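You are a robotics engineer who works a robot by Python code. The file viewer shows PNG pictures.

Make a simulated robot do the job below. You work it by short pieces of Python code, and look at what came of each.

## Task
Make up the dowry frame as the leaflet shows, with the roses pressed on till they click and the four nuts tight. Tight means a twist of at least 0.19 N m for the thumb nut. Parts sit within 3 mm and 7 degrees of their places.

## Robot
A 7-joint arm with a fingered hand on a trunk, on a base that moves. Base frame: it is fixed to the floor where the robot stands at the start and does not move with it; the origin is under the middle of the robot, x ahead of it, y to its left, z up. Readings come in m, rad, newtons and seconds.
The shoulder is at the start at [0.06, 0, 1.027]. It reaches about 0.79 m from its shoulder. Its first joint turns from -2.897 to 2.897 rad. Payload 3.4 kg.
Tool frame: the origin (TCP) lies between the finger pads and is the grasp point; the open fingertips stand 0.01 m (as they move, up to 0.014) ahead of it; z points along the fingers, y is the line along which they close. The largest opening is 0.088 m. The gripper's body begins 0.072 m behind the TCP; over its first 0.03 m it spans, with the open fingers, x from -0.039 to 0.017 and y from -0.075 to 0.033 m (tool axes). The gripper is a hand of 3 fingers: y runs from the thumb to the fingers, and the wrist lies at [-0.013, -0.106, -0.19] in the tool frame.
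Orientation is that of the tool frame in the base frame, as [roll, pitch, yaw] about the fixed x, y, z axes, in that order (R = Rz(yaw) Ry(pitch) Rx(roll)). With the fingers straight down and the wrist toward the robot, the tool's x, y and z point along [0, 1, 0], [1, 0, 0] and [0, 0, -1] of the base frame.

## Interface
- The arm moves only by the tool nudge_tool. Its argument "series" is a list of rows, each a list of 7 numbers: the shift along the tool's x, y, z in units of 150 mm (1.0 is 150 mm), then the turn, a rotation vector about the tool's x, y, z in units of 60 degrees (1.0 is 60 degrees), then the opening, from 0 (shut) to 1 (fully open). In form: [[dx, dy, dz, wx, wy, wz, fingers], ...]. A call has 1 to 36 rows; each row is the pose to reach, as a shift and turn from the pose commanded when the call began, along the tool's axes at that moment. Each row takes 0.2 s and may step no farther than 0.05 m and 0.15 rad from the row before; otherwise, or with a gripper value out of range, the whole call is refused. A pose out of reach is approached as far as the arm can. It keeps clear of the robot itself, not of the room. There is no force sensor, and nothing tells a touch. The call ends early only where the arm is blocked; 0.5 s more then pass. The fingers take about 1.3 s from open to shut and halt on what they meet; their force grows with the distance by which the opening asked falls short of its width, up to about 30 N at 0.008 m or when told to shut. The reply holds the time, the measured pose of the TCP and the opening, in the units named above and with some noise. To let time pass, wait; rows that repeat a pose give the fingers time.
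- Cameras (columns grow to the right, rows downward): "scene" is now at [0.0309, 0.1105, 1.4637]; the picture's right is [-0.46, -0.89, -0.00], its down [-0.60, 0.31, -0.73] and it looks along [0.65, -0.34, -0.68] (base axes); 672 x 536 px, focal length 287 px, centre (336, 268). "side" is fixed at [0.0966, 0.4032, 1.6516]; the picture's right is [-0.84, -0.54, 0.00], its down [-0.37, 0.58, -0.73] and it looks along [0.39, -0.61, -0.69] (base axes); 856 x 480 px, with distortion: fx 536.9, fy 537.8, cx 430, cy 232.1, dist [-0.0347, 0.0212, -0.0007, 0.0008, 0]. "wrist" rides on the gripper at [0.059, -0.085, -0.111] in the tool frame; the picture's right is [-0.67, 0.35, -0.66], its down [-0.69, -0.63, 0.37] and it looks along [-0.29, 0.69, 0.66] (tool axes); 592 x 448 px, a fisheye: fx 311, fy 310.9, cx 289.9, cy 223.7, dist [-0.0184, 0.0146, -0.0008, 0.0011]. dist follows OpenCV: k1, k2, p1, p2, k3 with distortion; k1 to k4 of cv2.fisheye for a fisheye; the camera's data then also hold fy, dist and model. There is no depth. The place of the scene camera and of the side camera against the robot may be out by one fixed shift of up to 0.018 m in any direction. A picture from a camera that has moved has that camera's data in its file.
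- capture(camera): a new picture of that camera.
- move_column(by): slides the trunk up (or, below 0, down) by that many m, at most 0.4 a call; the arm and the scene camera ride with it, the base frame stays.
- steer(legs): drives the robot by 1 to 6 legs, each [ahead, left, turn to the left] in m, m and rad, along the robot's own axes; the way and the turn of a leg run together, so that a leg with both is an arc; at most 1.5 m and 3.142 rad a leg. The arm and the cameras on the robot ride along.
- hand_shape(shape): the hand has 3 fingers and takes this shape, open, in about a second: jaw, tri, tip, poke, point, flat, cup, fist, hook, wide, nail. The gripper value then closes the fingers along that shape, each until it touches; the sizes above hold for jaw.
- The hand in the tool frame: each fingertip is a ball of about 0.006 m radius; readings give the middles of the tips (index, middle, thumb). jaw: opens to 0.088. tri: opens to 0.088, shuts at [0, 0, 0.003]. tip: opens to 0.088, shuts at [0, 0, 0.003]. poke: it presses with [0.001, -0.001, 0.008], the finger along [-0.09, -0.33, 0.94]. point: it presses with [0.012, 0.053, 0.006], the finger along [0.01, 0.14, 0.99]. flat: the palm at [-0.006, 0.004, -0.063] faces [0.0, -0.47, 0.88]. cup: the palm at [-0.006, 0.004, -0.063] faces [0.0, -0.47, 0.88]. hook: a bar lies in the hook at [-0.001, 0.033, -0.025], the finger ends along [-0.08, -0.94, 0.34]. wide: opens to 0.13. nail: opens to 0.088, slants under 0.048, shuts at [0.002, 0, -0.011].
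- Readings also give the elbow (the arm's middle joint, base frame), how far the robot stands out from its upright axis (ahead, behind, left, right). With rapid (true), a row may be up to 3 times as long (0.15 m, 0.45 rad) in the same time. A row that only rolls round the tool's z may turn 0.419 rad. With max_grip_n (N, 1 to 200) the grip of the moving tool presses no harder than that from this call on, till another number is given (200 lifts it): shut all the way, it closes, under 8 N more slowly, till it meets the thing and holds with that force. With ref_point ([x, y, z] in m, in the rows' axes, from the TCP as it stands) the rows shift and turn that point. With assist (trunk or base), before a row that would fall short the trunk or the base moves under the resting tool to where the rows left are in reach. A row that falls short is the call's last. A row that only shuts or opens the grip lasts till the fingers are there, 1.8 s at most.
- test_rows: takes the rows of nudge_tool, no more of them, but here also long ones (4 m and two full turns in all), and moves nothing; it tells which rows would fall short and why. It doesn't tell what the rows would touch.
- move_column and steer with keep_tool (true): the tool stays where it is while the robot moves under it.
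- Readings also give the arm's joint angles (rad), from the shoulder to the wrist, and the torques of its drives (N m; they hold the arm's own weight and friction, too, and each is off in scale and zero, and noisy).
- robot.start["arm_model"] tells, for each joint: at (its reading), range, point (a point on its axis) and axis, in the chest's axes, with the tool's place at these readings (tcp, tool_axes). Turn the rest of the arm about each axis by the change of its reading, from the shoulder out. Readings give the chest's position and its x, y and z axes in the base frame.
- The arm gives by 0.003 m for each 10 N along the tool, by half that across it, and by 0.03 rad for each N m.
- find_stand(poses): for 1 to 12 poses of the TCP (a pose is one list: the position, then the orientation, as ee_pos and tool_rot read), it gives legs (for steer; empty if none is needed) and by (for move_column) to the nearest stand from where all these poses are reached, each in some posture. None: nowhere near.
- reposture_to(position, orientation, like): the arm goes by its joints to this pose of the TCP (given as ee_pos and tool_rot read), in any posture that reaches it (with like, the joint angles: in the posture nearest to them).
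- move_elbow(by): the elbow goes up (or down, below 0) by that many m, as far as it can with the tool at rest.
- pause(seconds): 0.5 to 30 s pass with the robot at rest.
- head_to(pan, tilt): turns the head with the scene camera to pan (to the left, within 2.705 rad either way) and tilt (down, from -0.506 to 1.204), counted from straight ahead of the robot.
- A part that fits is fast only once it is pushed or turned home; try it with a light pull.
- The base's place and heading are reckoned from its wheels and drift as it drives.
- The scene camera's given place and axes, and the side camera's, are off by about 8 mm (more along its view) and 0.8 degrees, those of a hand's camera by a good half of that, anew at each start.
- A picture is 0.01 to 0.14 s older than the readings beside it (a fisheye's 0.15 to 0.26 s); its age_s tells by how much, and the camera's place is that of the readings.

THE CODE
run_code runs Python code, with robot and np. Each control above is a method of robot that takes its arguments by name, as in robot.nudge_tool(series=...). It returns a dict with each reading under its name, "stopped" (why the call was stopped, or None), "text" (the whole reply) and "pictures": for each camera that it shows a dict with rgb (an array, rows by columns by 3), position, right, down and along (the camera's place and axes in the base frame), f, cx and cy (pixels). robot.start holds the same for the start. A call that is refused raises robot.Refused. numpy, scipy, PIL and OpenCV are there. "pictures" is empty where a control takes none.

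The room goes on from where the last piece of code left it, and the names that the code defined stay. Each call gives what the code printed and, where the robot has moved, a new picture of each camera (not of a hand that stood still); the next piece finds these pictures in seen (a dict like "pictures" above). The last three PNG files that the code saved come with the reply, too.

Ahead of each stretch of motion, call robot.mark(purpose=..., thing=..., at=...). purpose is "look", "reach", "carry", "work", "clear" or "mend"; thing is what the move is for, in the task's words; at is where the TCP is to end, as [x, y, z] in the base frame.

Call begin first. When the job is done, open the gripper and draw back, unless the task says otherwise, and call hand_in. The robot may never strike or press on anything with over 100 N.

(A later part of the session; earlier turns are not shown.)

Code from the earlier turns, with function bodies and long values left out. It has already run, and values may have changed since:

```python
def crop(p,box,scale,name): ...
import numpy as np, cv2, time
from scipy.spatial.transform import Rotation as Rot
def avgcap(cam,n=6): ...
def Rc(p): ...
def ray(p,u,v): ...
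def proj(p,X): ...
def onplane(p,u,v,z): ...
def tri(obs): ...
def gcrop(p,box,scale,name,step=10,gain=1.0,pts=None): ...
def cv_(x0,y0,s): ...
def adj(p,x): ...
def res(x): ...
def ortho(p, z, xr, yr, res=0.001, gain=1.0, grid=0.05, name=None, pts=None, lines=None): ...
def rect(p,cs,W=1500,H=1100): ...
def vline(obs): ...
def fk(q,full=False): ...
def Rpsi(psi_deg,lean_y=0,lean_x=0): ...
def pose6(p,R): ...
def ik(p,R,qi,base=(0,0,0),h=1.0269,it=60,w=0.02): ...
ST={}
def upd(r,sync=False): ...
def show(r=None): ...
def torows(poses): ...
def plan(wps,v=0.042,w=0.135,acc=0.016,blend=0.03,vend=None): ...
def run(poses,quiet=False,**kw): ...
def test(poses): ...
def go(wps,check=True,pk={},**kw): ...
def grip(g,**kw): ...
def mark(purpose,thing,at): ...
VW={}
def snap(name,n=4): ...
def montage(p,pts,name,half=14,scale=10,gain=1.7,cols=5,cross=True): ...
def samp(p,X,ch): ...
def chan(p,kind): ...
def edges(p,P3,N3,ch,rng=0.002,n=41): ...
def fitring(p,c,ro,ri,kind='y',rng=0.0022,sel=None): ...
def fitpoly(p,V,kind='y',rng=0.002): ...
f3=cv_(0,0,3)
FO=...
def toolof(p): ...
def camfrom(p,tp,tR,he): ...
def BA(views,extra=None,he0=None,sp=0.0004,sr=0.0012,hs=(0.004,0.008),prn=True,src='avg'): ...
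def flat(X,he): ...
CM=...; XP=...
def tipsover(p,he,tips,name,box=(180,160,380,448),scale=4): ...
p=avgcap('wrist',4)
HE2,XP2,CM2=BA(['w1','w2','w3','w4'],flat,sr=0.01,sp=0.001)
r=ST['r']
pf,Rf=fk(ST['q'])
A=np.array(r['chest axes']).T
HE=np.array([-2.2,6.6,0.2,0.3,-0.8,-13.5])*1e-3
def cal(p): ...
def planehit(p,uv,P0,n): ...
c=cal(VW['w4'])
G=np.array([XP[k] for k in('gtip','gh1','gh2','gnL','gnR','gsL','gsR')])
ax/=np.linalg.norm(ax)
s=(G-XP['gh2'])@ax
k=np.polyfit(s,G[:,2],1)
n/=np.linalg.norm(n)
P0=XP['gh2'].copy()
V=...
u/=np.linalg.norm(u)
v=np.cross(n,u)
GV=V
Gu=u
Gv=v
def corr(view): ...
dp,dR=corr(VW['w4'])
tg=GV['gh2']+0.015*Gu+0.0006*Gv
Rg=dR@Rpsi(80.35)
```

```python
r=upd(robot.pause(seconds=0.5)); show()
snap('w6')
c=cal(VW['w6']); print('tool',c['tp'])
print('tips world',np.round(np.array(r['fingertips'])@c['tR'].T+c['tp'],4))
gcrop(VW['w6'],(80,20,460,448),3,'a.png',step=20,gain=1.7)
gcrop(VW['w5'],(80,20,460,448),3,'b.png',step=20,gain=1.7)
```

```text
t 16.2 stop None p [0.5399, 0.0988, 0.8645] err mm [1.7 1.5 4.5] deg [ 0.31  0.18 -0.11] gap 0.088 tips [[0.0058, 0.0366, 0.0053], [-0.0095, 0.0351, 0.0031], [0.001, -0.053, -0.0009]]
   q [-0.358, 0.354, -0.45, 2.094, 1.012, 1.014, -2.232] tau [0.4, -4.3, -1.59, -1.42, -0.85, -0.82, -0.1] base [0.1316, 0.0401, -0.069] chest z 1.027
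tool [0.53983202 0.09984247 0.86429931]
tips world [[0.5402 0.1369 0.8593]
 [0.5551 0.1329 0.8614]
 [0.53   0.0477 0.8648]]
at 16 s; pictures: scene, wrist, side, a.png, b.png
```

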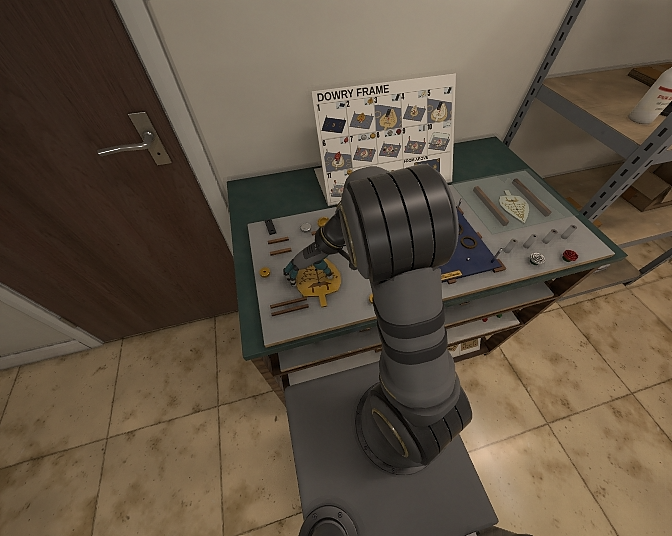

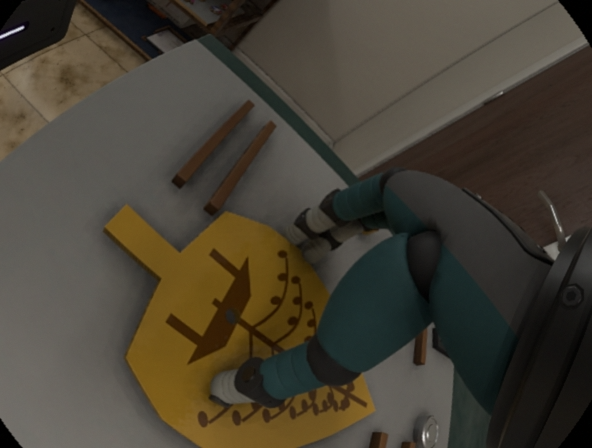

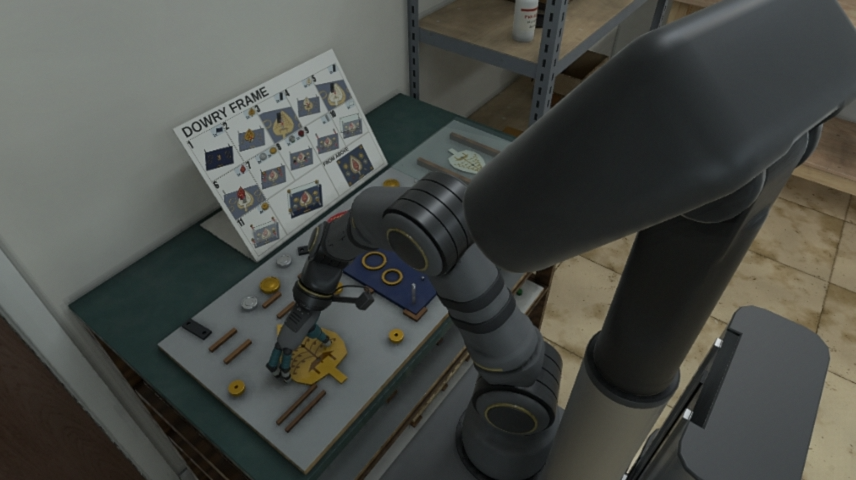

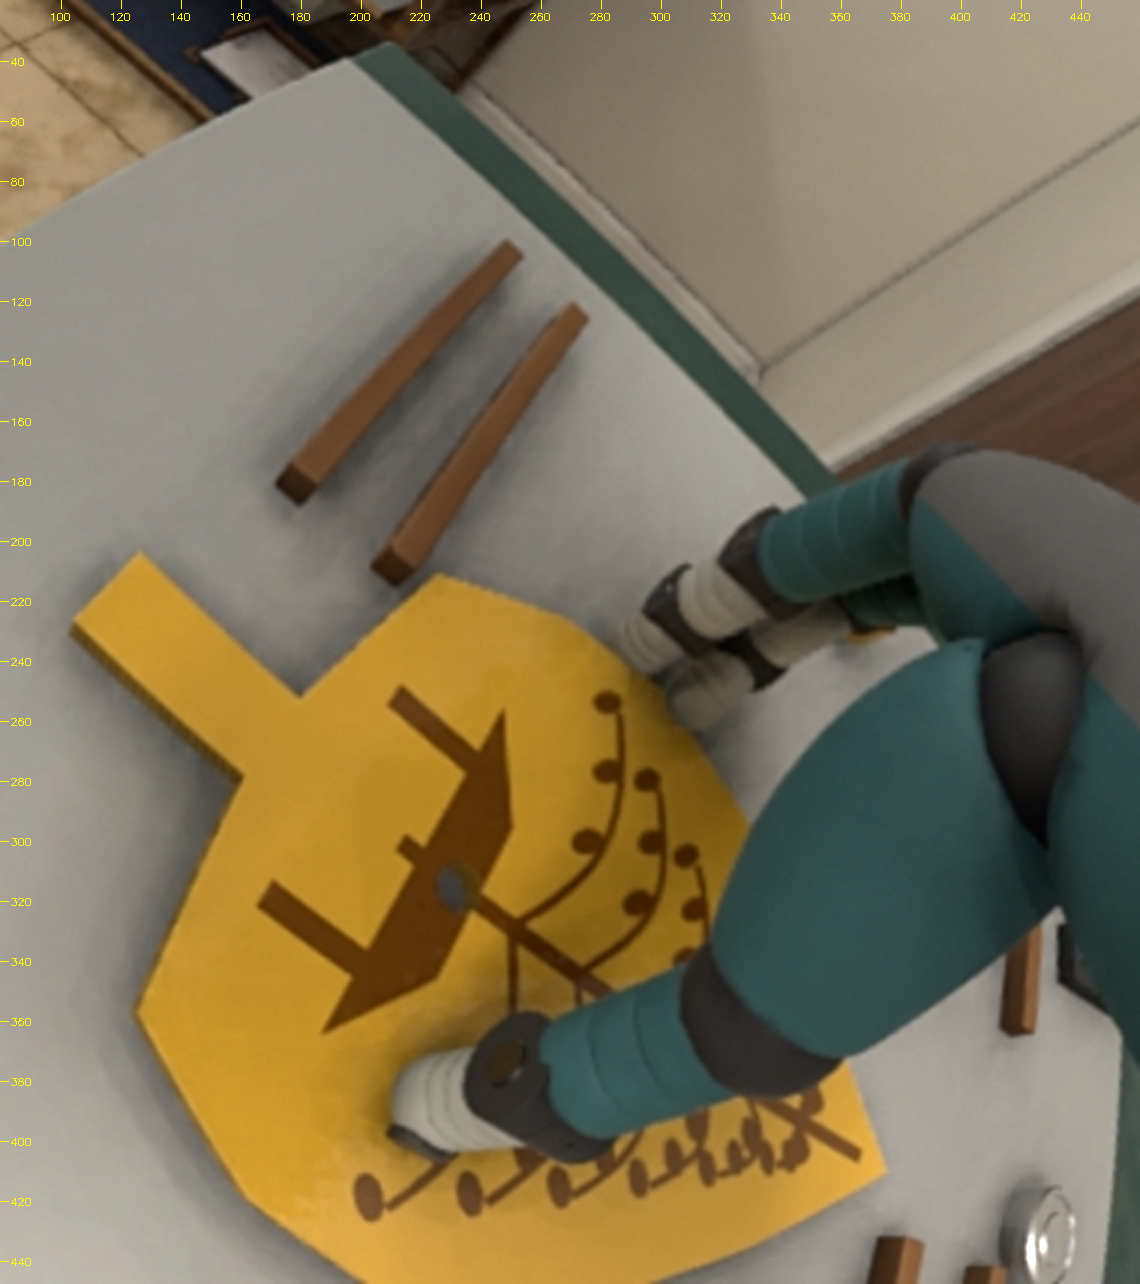

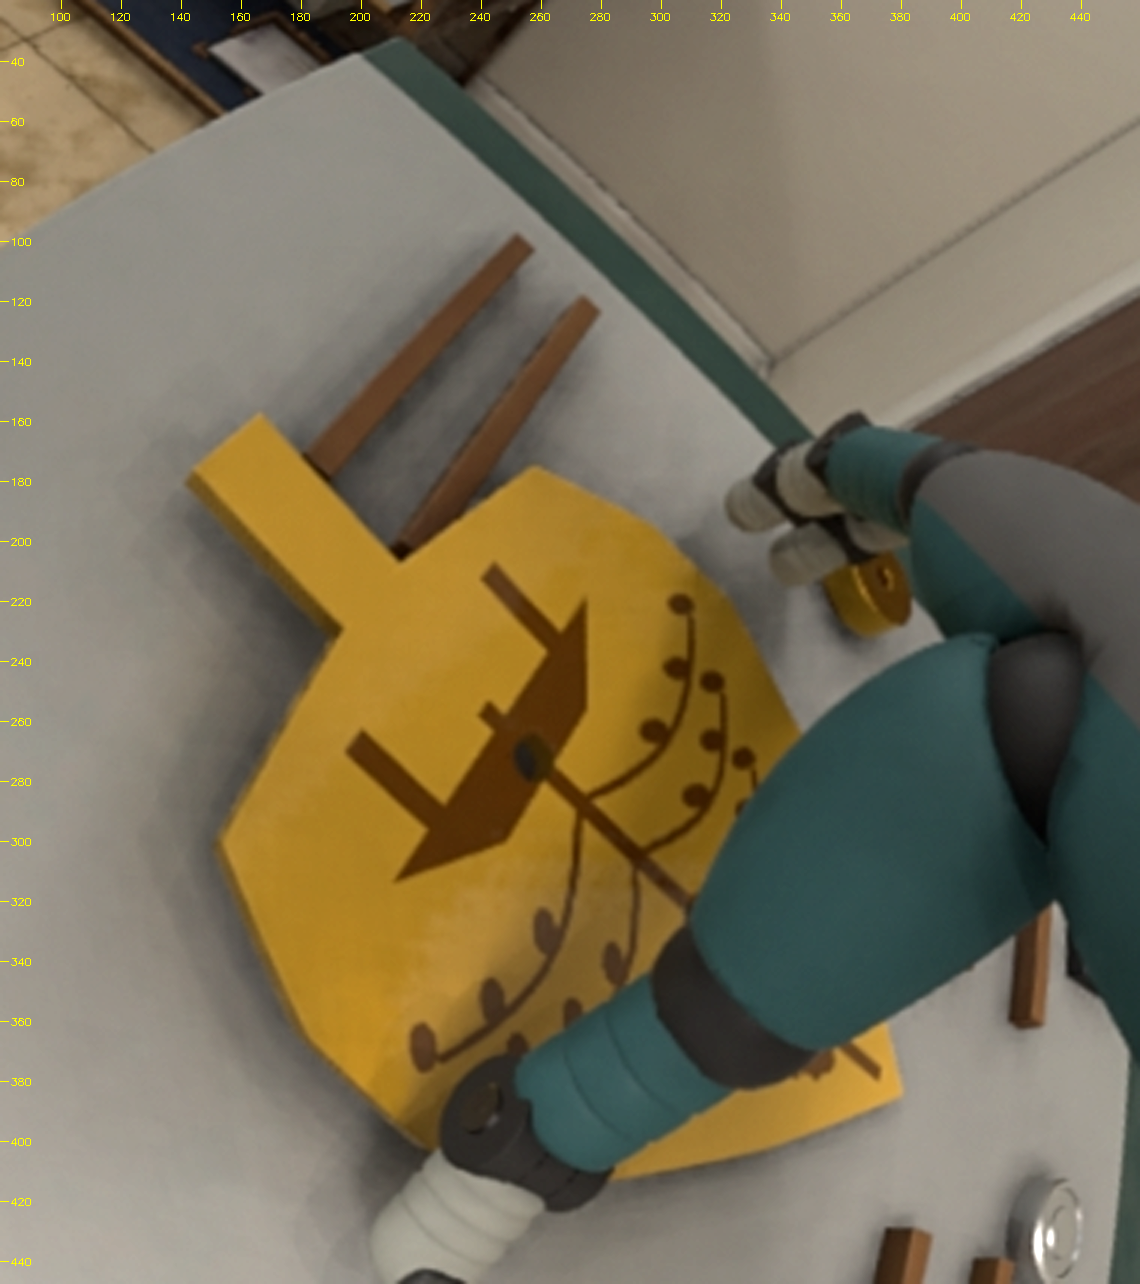

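```python
h=cv_(80,20,3)
FO['w5']={k:h(*v) for k,v in dict(gsL=(260,413),gsR=(192,472),gnL=(401,561),gnR=(342,628),gv1L=(534,465),gv1R=(222,842),gv2L=(654,524),gv2R=(309,1041),gv3L=(727,597),gh2=(534,758),grL=(587,596),grR=(394,883),gtip=(903,1094),N1=(886,578),mFL=(362,53),s1a=(518,233),s1b=(534,249),s2a=(583,295),s2b=(600,312)).items()}
FO['w4'].update(gv2L=f3(735,668),gv2R=f3(475,1046),gv3L=f3(805,724),s1a=f3(653,427),s1b=f3(665,438),s2a=f3(707,476),s2b=f3(718,487))
FO['w1'].pop('gsR'); FO['w1'].pop('pd2')
HE3,XP,CM=BA(['w1','w2','w3','w4','w5'],flat,sr=0.004,sp=0.0006)
for k,x in XP.items():
    if k[0] in'gsmN': print(k,np.round(x,4),end='; ')
o6={k:h(*v) for k,v in dict(gsL=(140,552),gsR=(73,621),gnL=(301,698),gnR=(243,775),gv1L=(437,574),gv1R=(137,1012),gv2L=(566,617),gv2R=(249,1198),gv3L=(660,686),gh2=(459,888),grL=(504,708),grR=(321,1035),gtip=(887,1170)).items()}
c=cal(VW['w6'])
for z in(0.857,0.859,0.861):
    V={k:onplane(c,*uv,z) for k,uv in o6.items()}; u=V['gtip']-(V['gsL']+V['gsR'])/2; L=np.linalg.norm(u); u/=L; v=np.cross([0,0,1],u)
    print('\n',z,'L',round(L,4),'head',np.degrees(np.arctan2(u[1],u[0])).round(2),V['gh2'].round(4),{k:tuple(np.round([(x-V['gh2'])@u*1e3,(x-V['gh2'])@v*1e3],1).tolist()) for k,x in V.items()})
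print(np.linalg.norm(XP['gtip']-(XP['gsL']+XP['gsR'])/2),np.linalg.norm(XP['gh1']-XP['gh2']),np.linalg.norm(XP['pFt']-XP['pBt']),np.linalg.norm(XP['FLt']-XP['BLt']))
```

```text
he [ -2.3    6.63   0.07   1.69  -1.07 -13.7 ] sd [0.88 1.01 4.   2.76 2.96 4.32] rms 1.12
w1 [ 0.02 -0.15  0.29 -1.39 -1.55  0.53]
w2 [-0.03  0.1  -1.77 -0.56 -0.51  3.18]
w3 [ -0.28   0.06   0.56  -0.04  -0.71 -10.78]
w4 [ 1.01 -0.51 -1.67 -0.08  2.7   0.26]
w5 [-0.28  0.48  0.74 -2.56  0.71  2.58]
N1 [0.5956 0.1947 0.8693]; N2 [ 0.6188 -0.0031  0.8693]; N3 [ 0.5994 -0.0585  0.8692]; N4 [ 0.4392 -0.0294  0.8692]; gh1 [0.564  0.0915 0.8647]; gh2 [0.5241 0.0976 0.8676]; gnL [0.4924 0.1101 0.8701]; gnR [0.4902 0.0962 0.8688]; grL [0.5232 0.1295 0.867 ]; grR [0.5127 0.0711 0.8654]; gsL [0.464  0.1154 0.8702]; gsR [0.4618 0.1006 0.87  ]; gtip [0.6334 0.0806 0.8611]; gv1L [0.5038 0.1433 0.8695]; gv1R [0.4908 0.0646 0.8624]; gv2L [0.5249 0.1434 0.8768]; gv2R [0.5085 0.0467 0.8699]; gv3L [0.5496 0.1508 0.8688]; mFL [0.4175 0.237  0.8528]; s1a [0.4783 0.2069 0.8609]; s1b [0.4832 0.2078 0.8599]; s2a [0.4983 0.2057 0.8607]; s2b [0.5033 0.2052 0.8607]; stL [ 0.4725 -0.164   0.8723]; stR [ 0.464  -0.2962  0.8723]; 
 0.857 L 0.1814 head -7.16 [0.5262 0.0807 0.857 ] {'gsL': (-65.8, 7.4), 'gsR': (-65.8, -7.2), 'gnL': (-34.9, 7.7), 'gnR': (-35.2, -7.2), 'gv1L': (-29.5, 41.7), 'gv1R': (-29.6, -41.8), 'gv2L': (-6.1, 54.7), 'gv2R': (-5.8, -54.5), 'gv3L': (17.2, 58.4), 'gh2': (0.0, 0.0), 'grL': (-7.7, 30.5), 'grR': (-7.7, -30.3), 'gtip': (115.6, 0.1)}

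 0.859 L 0.1783 head -7.16 [0.5253 0.0798 0.859 ] {'gsL': (-64.7, 7.3), 'gsR': (-64.7, -7.1), 'gnL': (-34.3, 7.6), 'gnR': (-34.6, -7.1), 'gv1L': (-29.0, 41.0), 'gv1R': (-29.1, -41.1), 'gv2L': (-6.0, 53.8), 'gv2R': (-5.7, -53.5), 'gv3L': (16.9, 57.4), 'gh2': (0.0, 0.0), 'grL': (-7.6, 30.0), 'grR': (-7.5, -29.7), 'gtip': (113.6, 0.1)}

 0.861 L 0.1752 head -7.16 [0.5243 0.079  0.861 ] {'gsL': (-63.6, 7.2), 'gsR': (-63.6, -6.9), 'gnL': (-33.7, 7.4), 'gnR': (-34.0, -7.0), 'gv1L': (-28.5, 40.3), 'gv1R': (-28.6, -40.3), 'gv2L': (-5.9, 52.9), 'gv2R': (-5.6, -52.6), 'gv3L': (16.6, 56.4), 'gh2': (0.0, 0.0), 'grL': (-7.4, 29.4), 'grR': (-7.4, -29.2), 'gtip': (111.6, 0.1)}
0.17292864122304352 0.04048253870757445 0.04069042580594139 0.1816300706341756
at 16 s; pictures: none, as the robot has not moved
```

```python
HE=np.array([-2.3,6.6,1.5,1.2,-1.0,-13.6])*1e-3
ZM=0.856
c=cal(VW['w6'])
V={k:onplane(c,*uv,0.8597) for k,uv in o6.items()}; u=V['gtip']-(V['gsL']+V['gsR'])/2; L=np.linalg.norm(u); u/=L; v=np.cross([0,0,1],u); print(L,V['gh2'])
GM={k:np.array([(x-V['gh2'])@u,(x-V['gh2'])@v,0]) for k,x in V.items()}
tg=V['gh2']+0.0152*u; tg[2]=0.855; psi=90+np.degrees(np.arctan2(u[1],u[0]))
dp=np.array([-0.0015,-0.002,-0.0005])
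Rg=Rpsi(psi,lean_x=-0.7); print(tg,psi,Rg@np.array([0,-0.065,0]))
mark('mend','gold leaf',tg)
go([(ST['pc']+[0,0,0.012],None,0.7),(tg+dp+[0,0,0.017],Rg,0.95),(tg+dp+[0,0,0.010],Rg,0.95)],pk=dict(v=0.008,blend=0.006),max_grip_n=200)
robot.pause(seconds=0.5); snap('w7',2); c=cal(VW['w7']); print(c['tp'])
gcrop(VW['w7'],(80,100,460,448),3,'a.png',step=20,gain=1.7)
```

```text
0.17515672591702464 [0.52441021 0.07886907 0.8597    ]
[0.53949207 0.07697765 0.855     ] 82.85183374658648 [-0.00808771 -0.06448999 -0.00079411]
t 18.0 stop None p [0.5404, 0.0748, 0.8661] err mm [ 2.4 -0.2  1.6] deg [-0.09  0.07  0.01] gap 0.1221 tips [[0.0051, 0.0659, -0.0092], [-0.0101, 0.0668, -0.0083], [-0.0007, -0.0663, -0.0092]]
   q [-0.298, 0.379, -0.464, 2.061, 0.974, 1.084, -2.297] tau [-0.11, -8.26, -0.66, -3.23, 0.3, 0.28, 0.01] base [0.1316, 0.0401, -0.069] chest z 1.0269
[0.54023863 0.07570612 0.86561446]
at 19 s; pictures: scene, wrist, side, a.png
```

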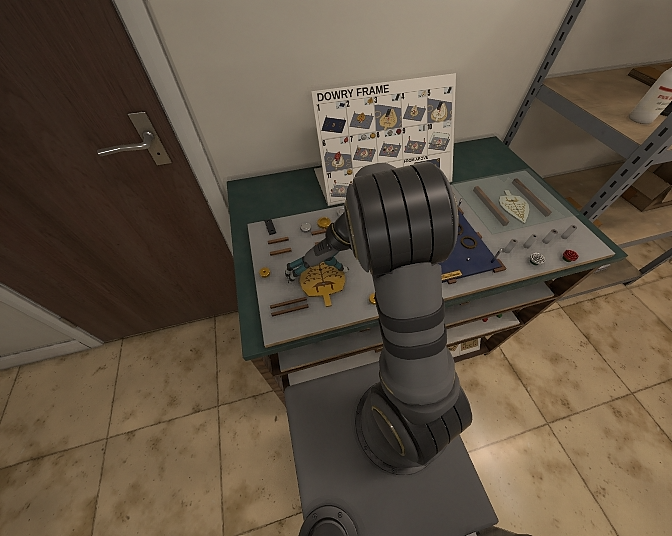

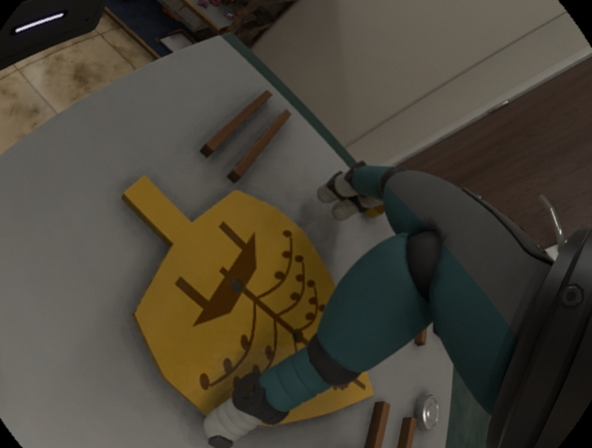

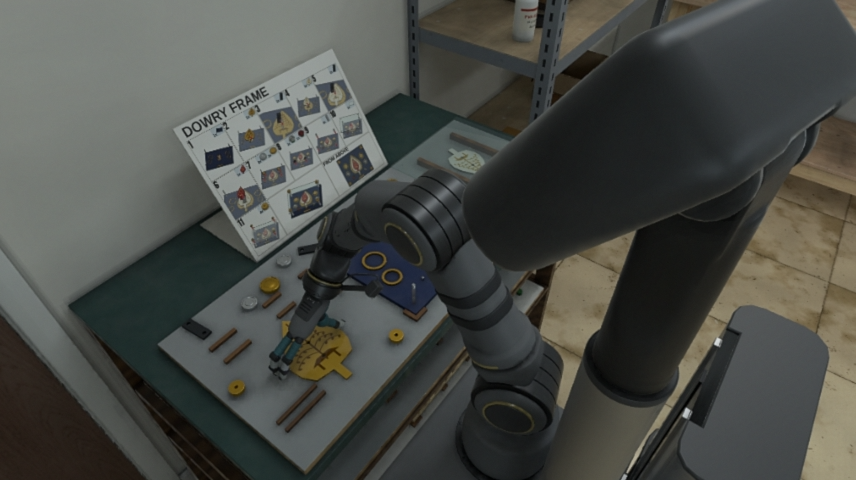

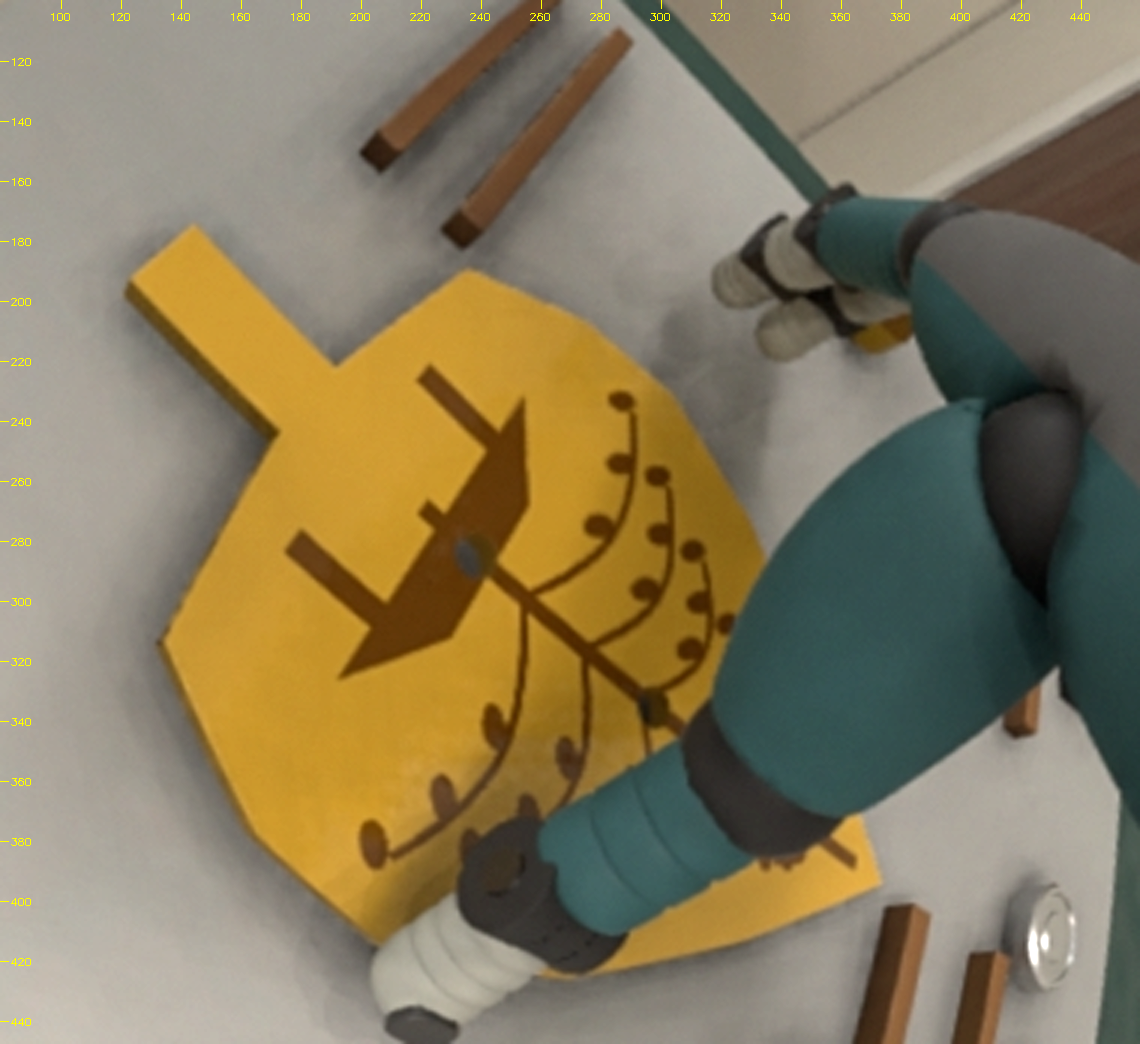

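```python
h=cv_(80,100,3)
o7={k:h(*v) for k,v in dict(gsL=(194,224),gsR=(129,281),gnL=(336,365),gnR=(279,432),gv1L=(468,268),gv1R=(162,640),gv2L=(584,320),gv2R=(254,832),gv3L=(669,391),gh2=(475,555),gh1=(653,708),grL=(524,396),grR=(337,680),gtip=(882,883)).items()}
c=cal(VW['w7'])
V={k:onplane(c,*uv,0.8597) for k,uv in o7.items()}; u=V['gtip']-(V['gsL']+V['gsR'])/2; L=np.linalg.norm(u); u/=L; print(L,V['gh2'],np.degrees(np.arctan2(u[1],u[0])),np.linalg.norm(V['gh1']-V['gh2']))
print({k:np.round((x-c['tp'])@c['tR']*1e3,1).tolist() for k,x in V.items()})
```

```text
0.17612129800048526 [0.52278206 0.06894064 0.8597    ] -7.116892910054099 0.04039919045631464
{'gsL': [80.2, -1.8, 6.0], 'gsR': [80.0, -16.2, 5.8], 'gnL': [50.4, -1.3, 5.9], 'gnR': [50.3, -16.1, 5.8], 'gv1L': [44.9, 31.9, 6.3], 'gv1R': [45.2, -49.5, 5.5], 'gv2L': [22.5, 43.9, 6.4], 'gv2R': [22.3, -61.8, 5.3], 'gv3L': [0.4, 47.4, 6.4], 'gh2': [16.5, -9.0, 5.8], 'gh1': [-23.9, -9.1, 5.8], 'grL': [23.8, 20.5, 6.1], 'grR': [23.8, -38.3, 5.6], 'gtip': [-96.0, -8.8, 5.8]}
at 19 s; pictures: none, as the robot has not moved
```

```python
dp=ST['pc']-c['tp']
tg=c['tp']+c['tR']@np.array([0.0015,-0.009,0]); tg[2]=0.8555
mark('mend','gold leaf',tg)
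go([(tg+dp+[0,0,0.008],None,0.95),(tg+dp,None,0.95)],pk=dict(v=0.006,blend=0.003))
grip(0.825)
r=upd(robot.pause(seconds=0.5)); show(); snap('w8',2)
gcrop(VW['w8'],(80,100,460,448),3,'a.png',step=20,gain=1.7)
```

```text
t 19.6 stop None p [0.5373, 0.0664, 0.8556] err mm [1.9 0.2 1.2] deg [-0.09  0.07  0.01] gap 0.1239 tips [[0.0057, 0.0665, -0.0088], [-0.0098, 0.0677, -0.0089], [0.0007, -0.0685, -0.0093]]
   q [-0.272, 0.405, -0.463, 2.066, 0.988, 1.082, -2.34] tau [0.0, -7.53, -0.54, -3.27, 0.32, 0.28, -0.01] base [0.1316, 0.04, -0.069] chest z 1.0274
t 20.9 stop None p [0.5367, 0.0672, 0.8565] err mm [1.3 1.  2.1] deg [ 0.19 -0.02 -0.16] gap 0.1097 tips [[0.0048, 0.0579, -0.0038], [-0.0087, 0.0611, -0.0037], [0.0001, -0.0613, -0.0056]]
   q [-0.271, 0.403, -0.463, 2.066, 0.99, 1.086, -2.342] tau [0.55, -6.7, -1.1, -2.85, -0.1, -0.1, -0.05] base [0.1316, 0.0401, -0.069] chest z 1.0274
t 21.4 stop None p [0.538, 0.0669, 0.8576] err mm [2.6 0.7 3.2] deg [ 0.29 -0.15 -0.16] gap 0.1061 tips [[0.0065, 0.058, -0.002], [-0.0089, 0.0599, -0.0036], [-0.0001, -0.061, -0.0057]]
   q [-0.271, 0.403, -0.463, 2.066, 0.991, 1.087, -2.342] tau [0.13, -6.47, -1.11, -2.53, -0.34, -0.37, 0.02] base [0.1316, 0.04, -0.069] chest z 1.0274
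at 21 s; pictures: scene, wrist, side, a.png
```

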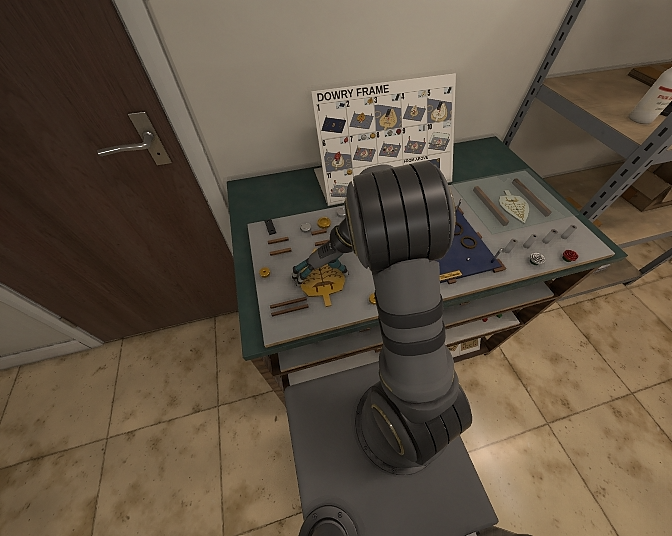

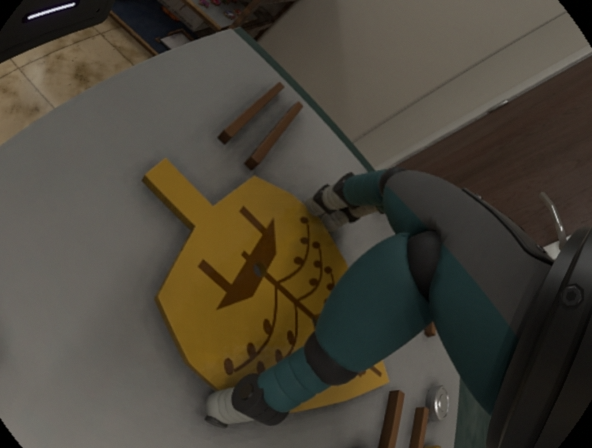

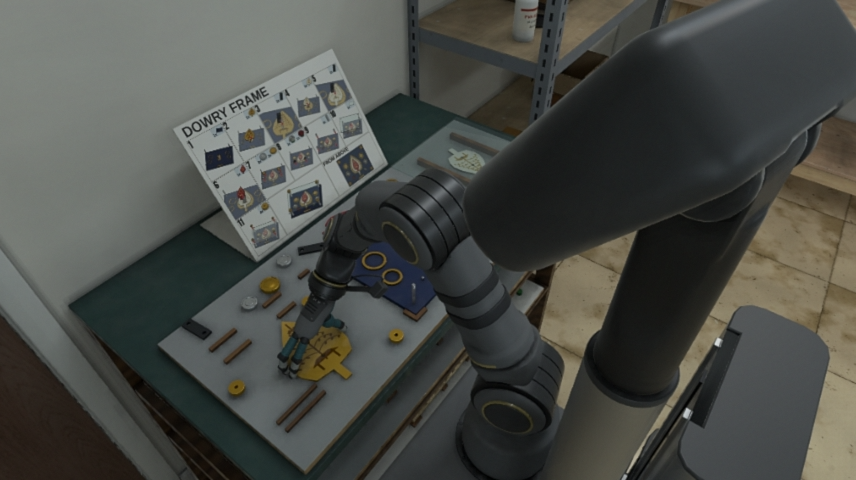

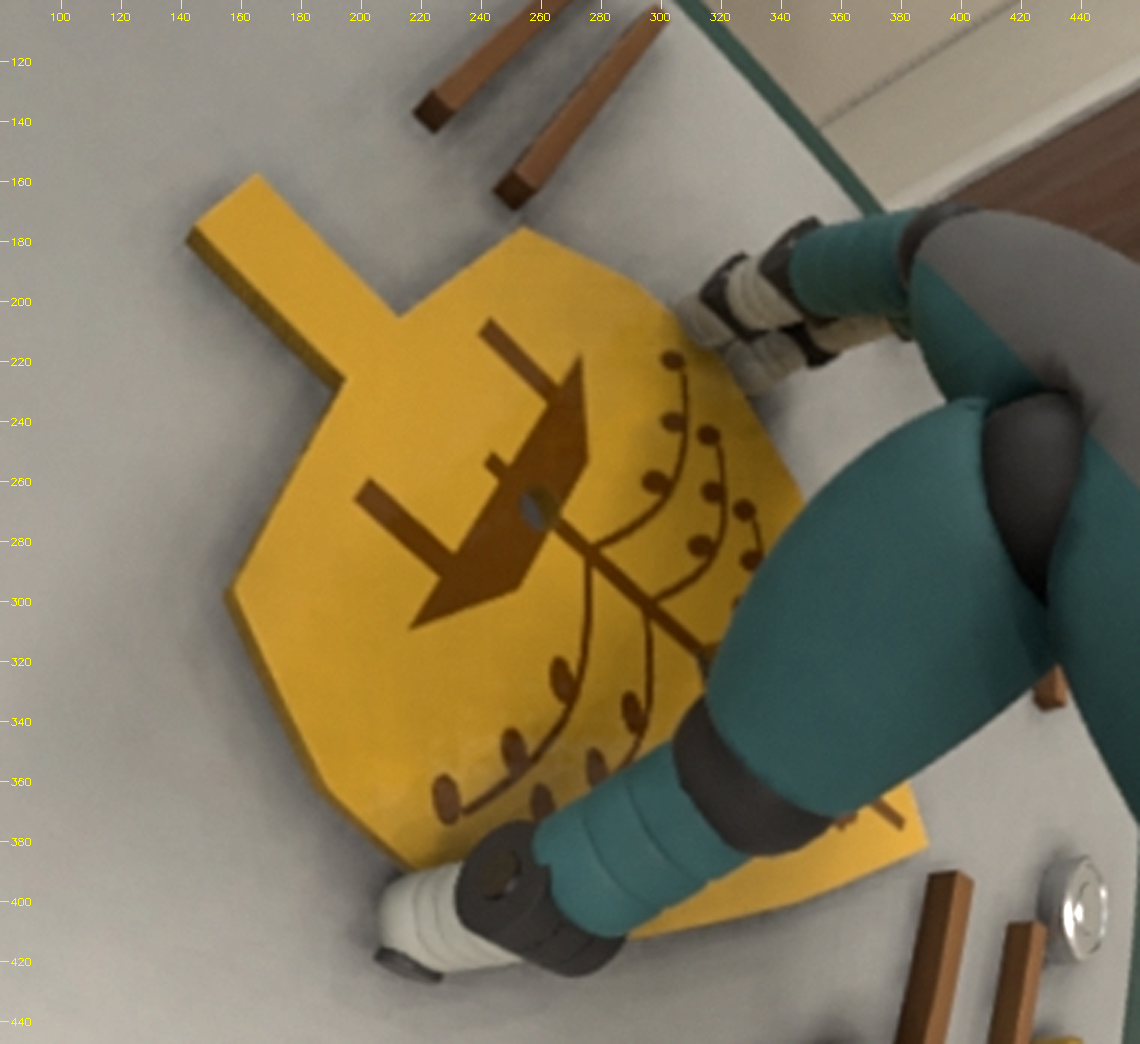

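```python
grip(0.795)
mark('carry','gold leaf',[0.535,-0.233,0.91])
go([(ST['pc']+[0,0,0.03],None,None)],pk=dict(v=0.008,acc=0.004))
snap('w9',2)
gcrop(VW['w9'],(80,100,460,448),3,'a.png',step=20,gain=1.7)
```

```text
t 22.0 stop None p [0.5381, 0.067, 0.858] err mm [2.7 0.8 3.6] deg [ 0.42 -0.05 -0.05] gap 0.1053 tips [[0.0053, 0.0576, -0.0015], [-0.0094, 0.0596, -0.0021], [-0.0002, -0.0606, -0.0041]]
   q [-0.269, 0.401, -0.463, 2.066, 0.991, 1.089, -2.344] tau [0.25, -6.04, -1.04, -2.29, -0.38, -0.36, -0.02] base [0.1316, 0.04, -0.069] chest z 1.0274
t 23.8 stop None p [0.5368, 0.0663, 0.885] err mm [1.4 0.1 0.6] deg [-0.15  0.02 -0.11] gap 0.1035 tips [[0.0044, 0.0576, -0.0019], [-0.0086, 0.0589, -0.0008], [-0.0005, -0.0578, -0.0028]]
   q [-0.286, 0.323, -0.48, 2.053, 0.916, 1.124, -2.251] tau [-0.41, -7.65, -0.39, -3.34, 0.39, 0.24, 0.03] base [0.1316, 0.04, -0.069] chest z 1.0274
at 24 s; pictures: scene, wrist, side, a.png
```

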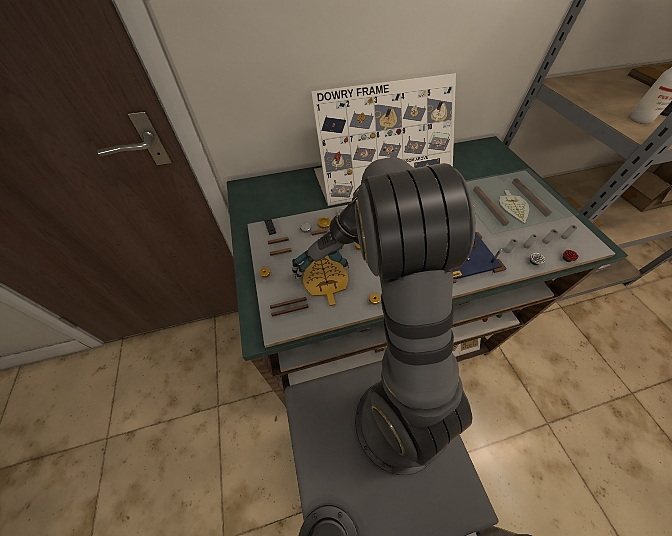

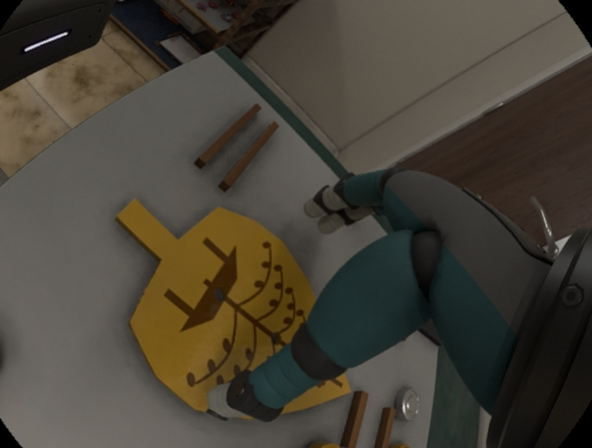

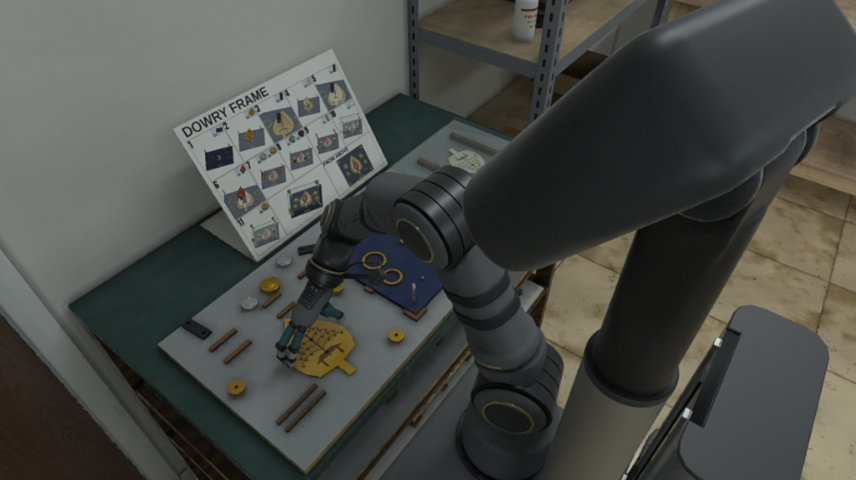

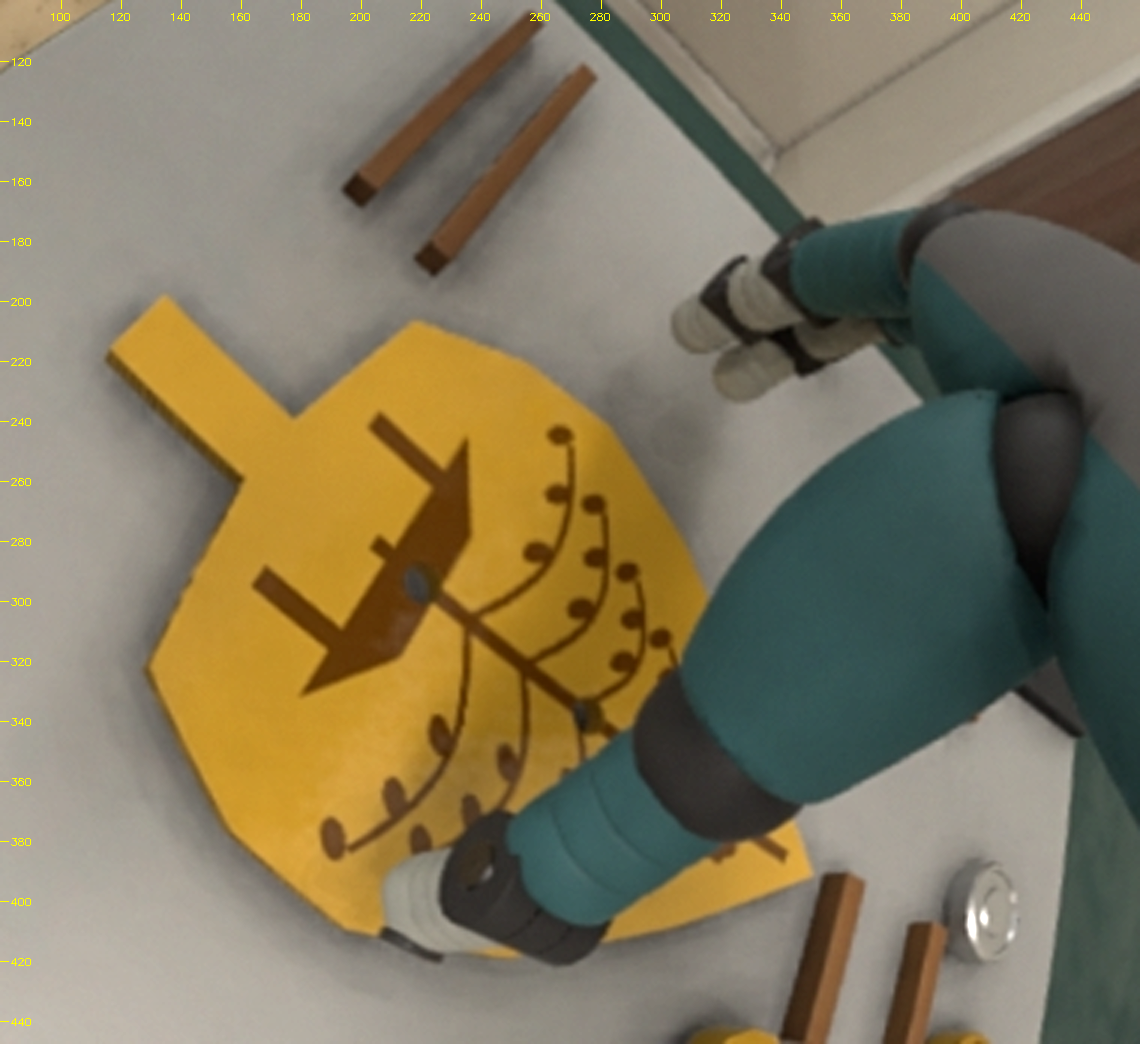

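```python
o9={k:h(*v) for k,v in dict(gsL=(165,294),gsR=(110,349),gnL=(294,419),gnR=(244,478),gv1L=(416,321),gv1R=(146,668),gv2L=(527,361),gv2R=(229,830),gv3L=(608,424),gh2=(421,584),gh1=(588,715),grL=(467,435),grR=(300,697),gtip=(813,876)).items()}
c=cal(VW['w9'])
V={k:onplane(c,*uv,0.8597) for k,uv in o9.items()}; u=V['gtip']-(V['gsL']+V['gsR'])/2; L=np.linalg.norm(u); u/=L; hd=np.degrees(np.arctan2(u[1],u[0])); print(L,V['gh2'],hd)
tg=V['gh2']-0.043*u; tg[2]=0.88
mark('mend','gold leaf',tg)
ps=plan([([0.53,0.066,0.93],None,0.5),([0.50,0.06,0.93],Rpsi(-5),0.4),([tg[0],tg[1],0.905],Rpsi(hd-90),0.29)])
test(ps)
```

```text
0.1751983329600309 [0.52206752 0.06035498 0.8597    ] -6.147858903283943
27 rows: would fall short: row 13, 14, 15, 16, 17 (row 13: joint 4 at its end (1 is at the shoulder); short by 0.004 m and 0.14 rad; another posture of the arm reaches the last pose; with assist the robot looks for a place from which the rows are in reach)
fingertips at the last pose, as now bent (base frame): [[0.479, 0.007, 0.907], [0.465, 0.008, 0.906], [0.487, 0.122, 0.909]]
at 24 s; pictures: scene, wrist, side
```

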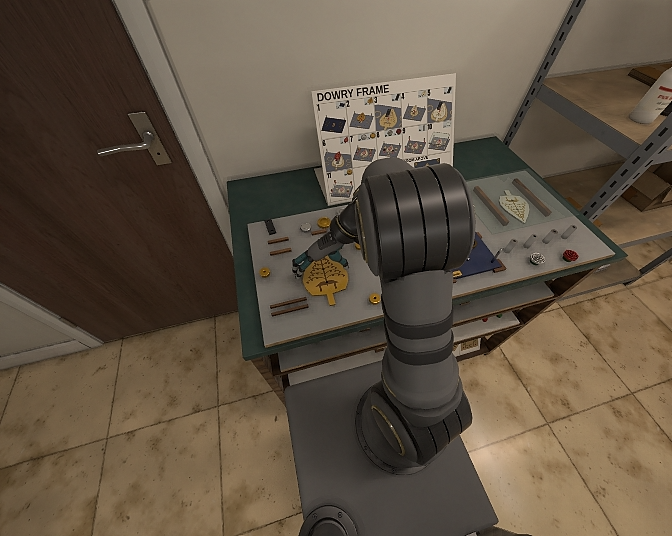

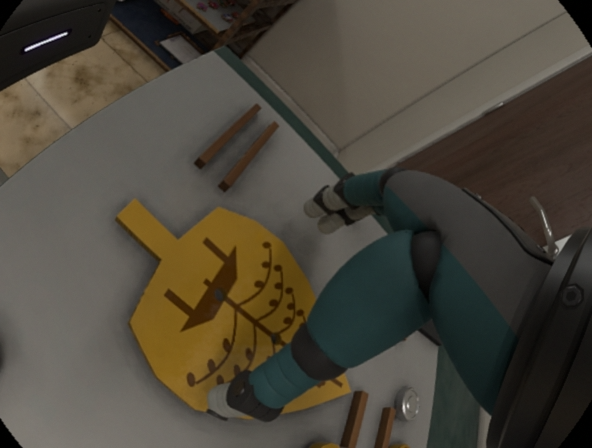

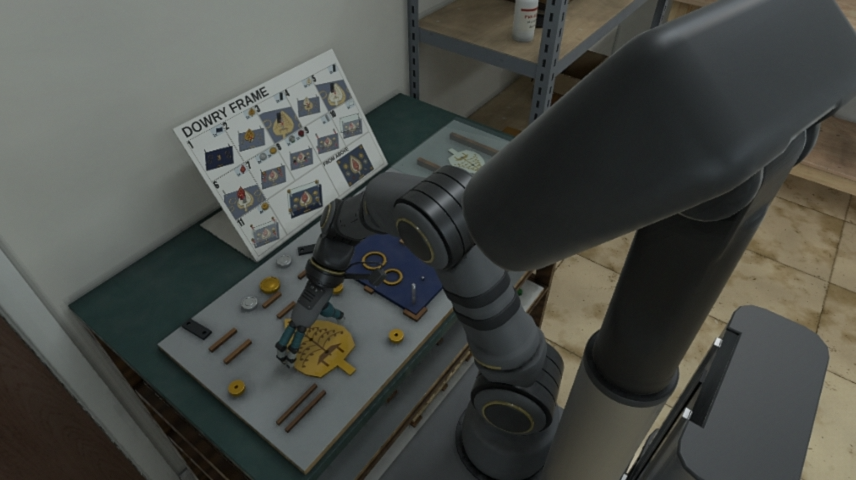

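```python
go([([0.55,0.068,0.925],Rpsi(65),0.6),([0.575,0.06,0.94],Rpsi(-5),0.4),([0.53,0.06,0.93],Rpsi(-60),0.33),([tg[0],tg[1],0.90],Rpsi(hd-90),0.29)])
r=upd(robot.hand_shape(shape='nail')); show()
ST['g']=1.0
```

```text
t 29.5 stop None p [0.4817, 0.0656, 0.9018] err mm [2.4 0.6 1.8] deg [ 0.08 -0.07 -0.1 ] gap 0.038 tips [[0.0046, 0.0249, 0.0037], [-0.0091, 0.0247, 0.0029], [0.0, -0.0263, 0.0036]]
   q [-0.126, 0.15, 0.405, 2.19, -0.618, 1.271, 2.475] tau [0.05, -6.38, 0.32, -3.75, -0.23, 0.43, 0.03] base [0.1316, 0.04, -0.069] chest z 1.0274
t 30.4 stop None p [0.4819, 0.0655, 0.902] err mm [2.6 0.5 2. ] deg [ 0.08 -0.07 -0.1 ] gap 0.0782 tips [[0.0, 0.0459, 0.0026], [-0.0074, -0.0037, -0.0362], [0.0003, -0.049, 0.0011]]
   q [-0.126, 0.15, 0.405, 2.19, -0.618, 1.271, 2.473] tau [-0.13, -6.17, 0.45, -3.64, -0.32, 0.32, 0.04] base [0.1316, 0.04, -0.069] chest z 1.0274
at 31 s; pictures: scene, wrist, side
```

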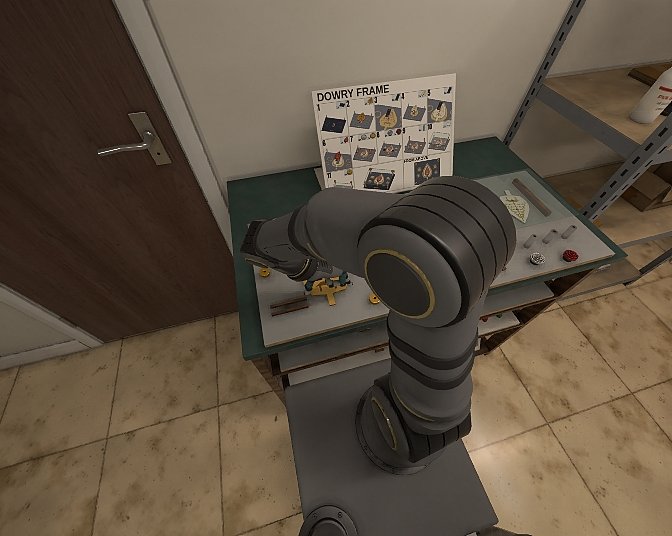

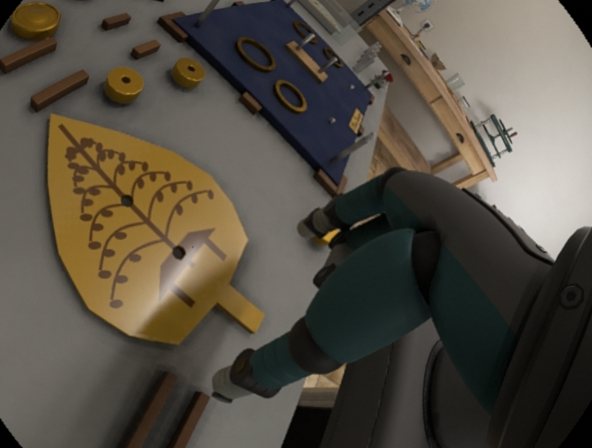

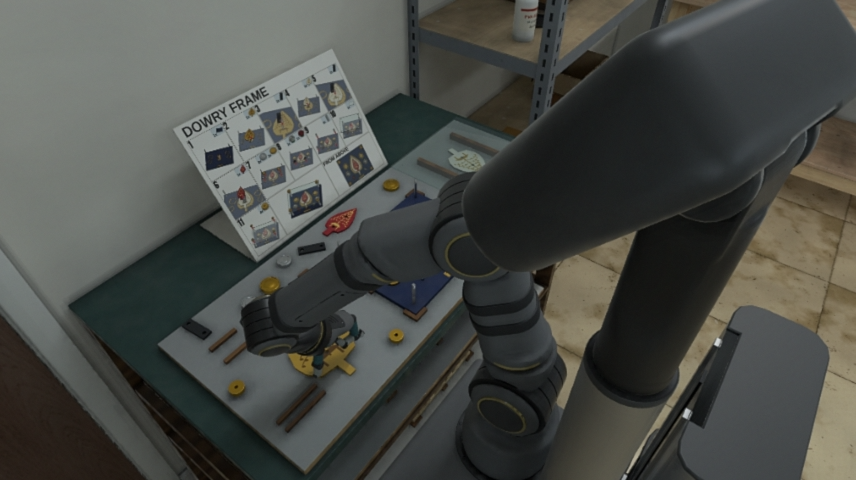

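```python
snap('w10',4)
gcrop(VW['w10'],(0,0,400,230),4,'a.png',step=20,gain=1.7)
gcrop(VW['w10'],(20,100,320,448),4,'b.png',step=20,gain=1.5)
```

```text
at 34 s; pictures: a.png, b.png
```

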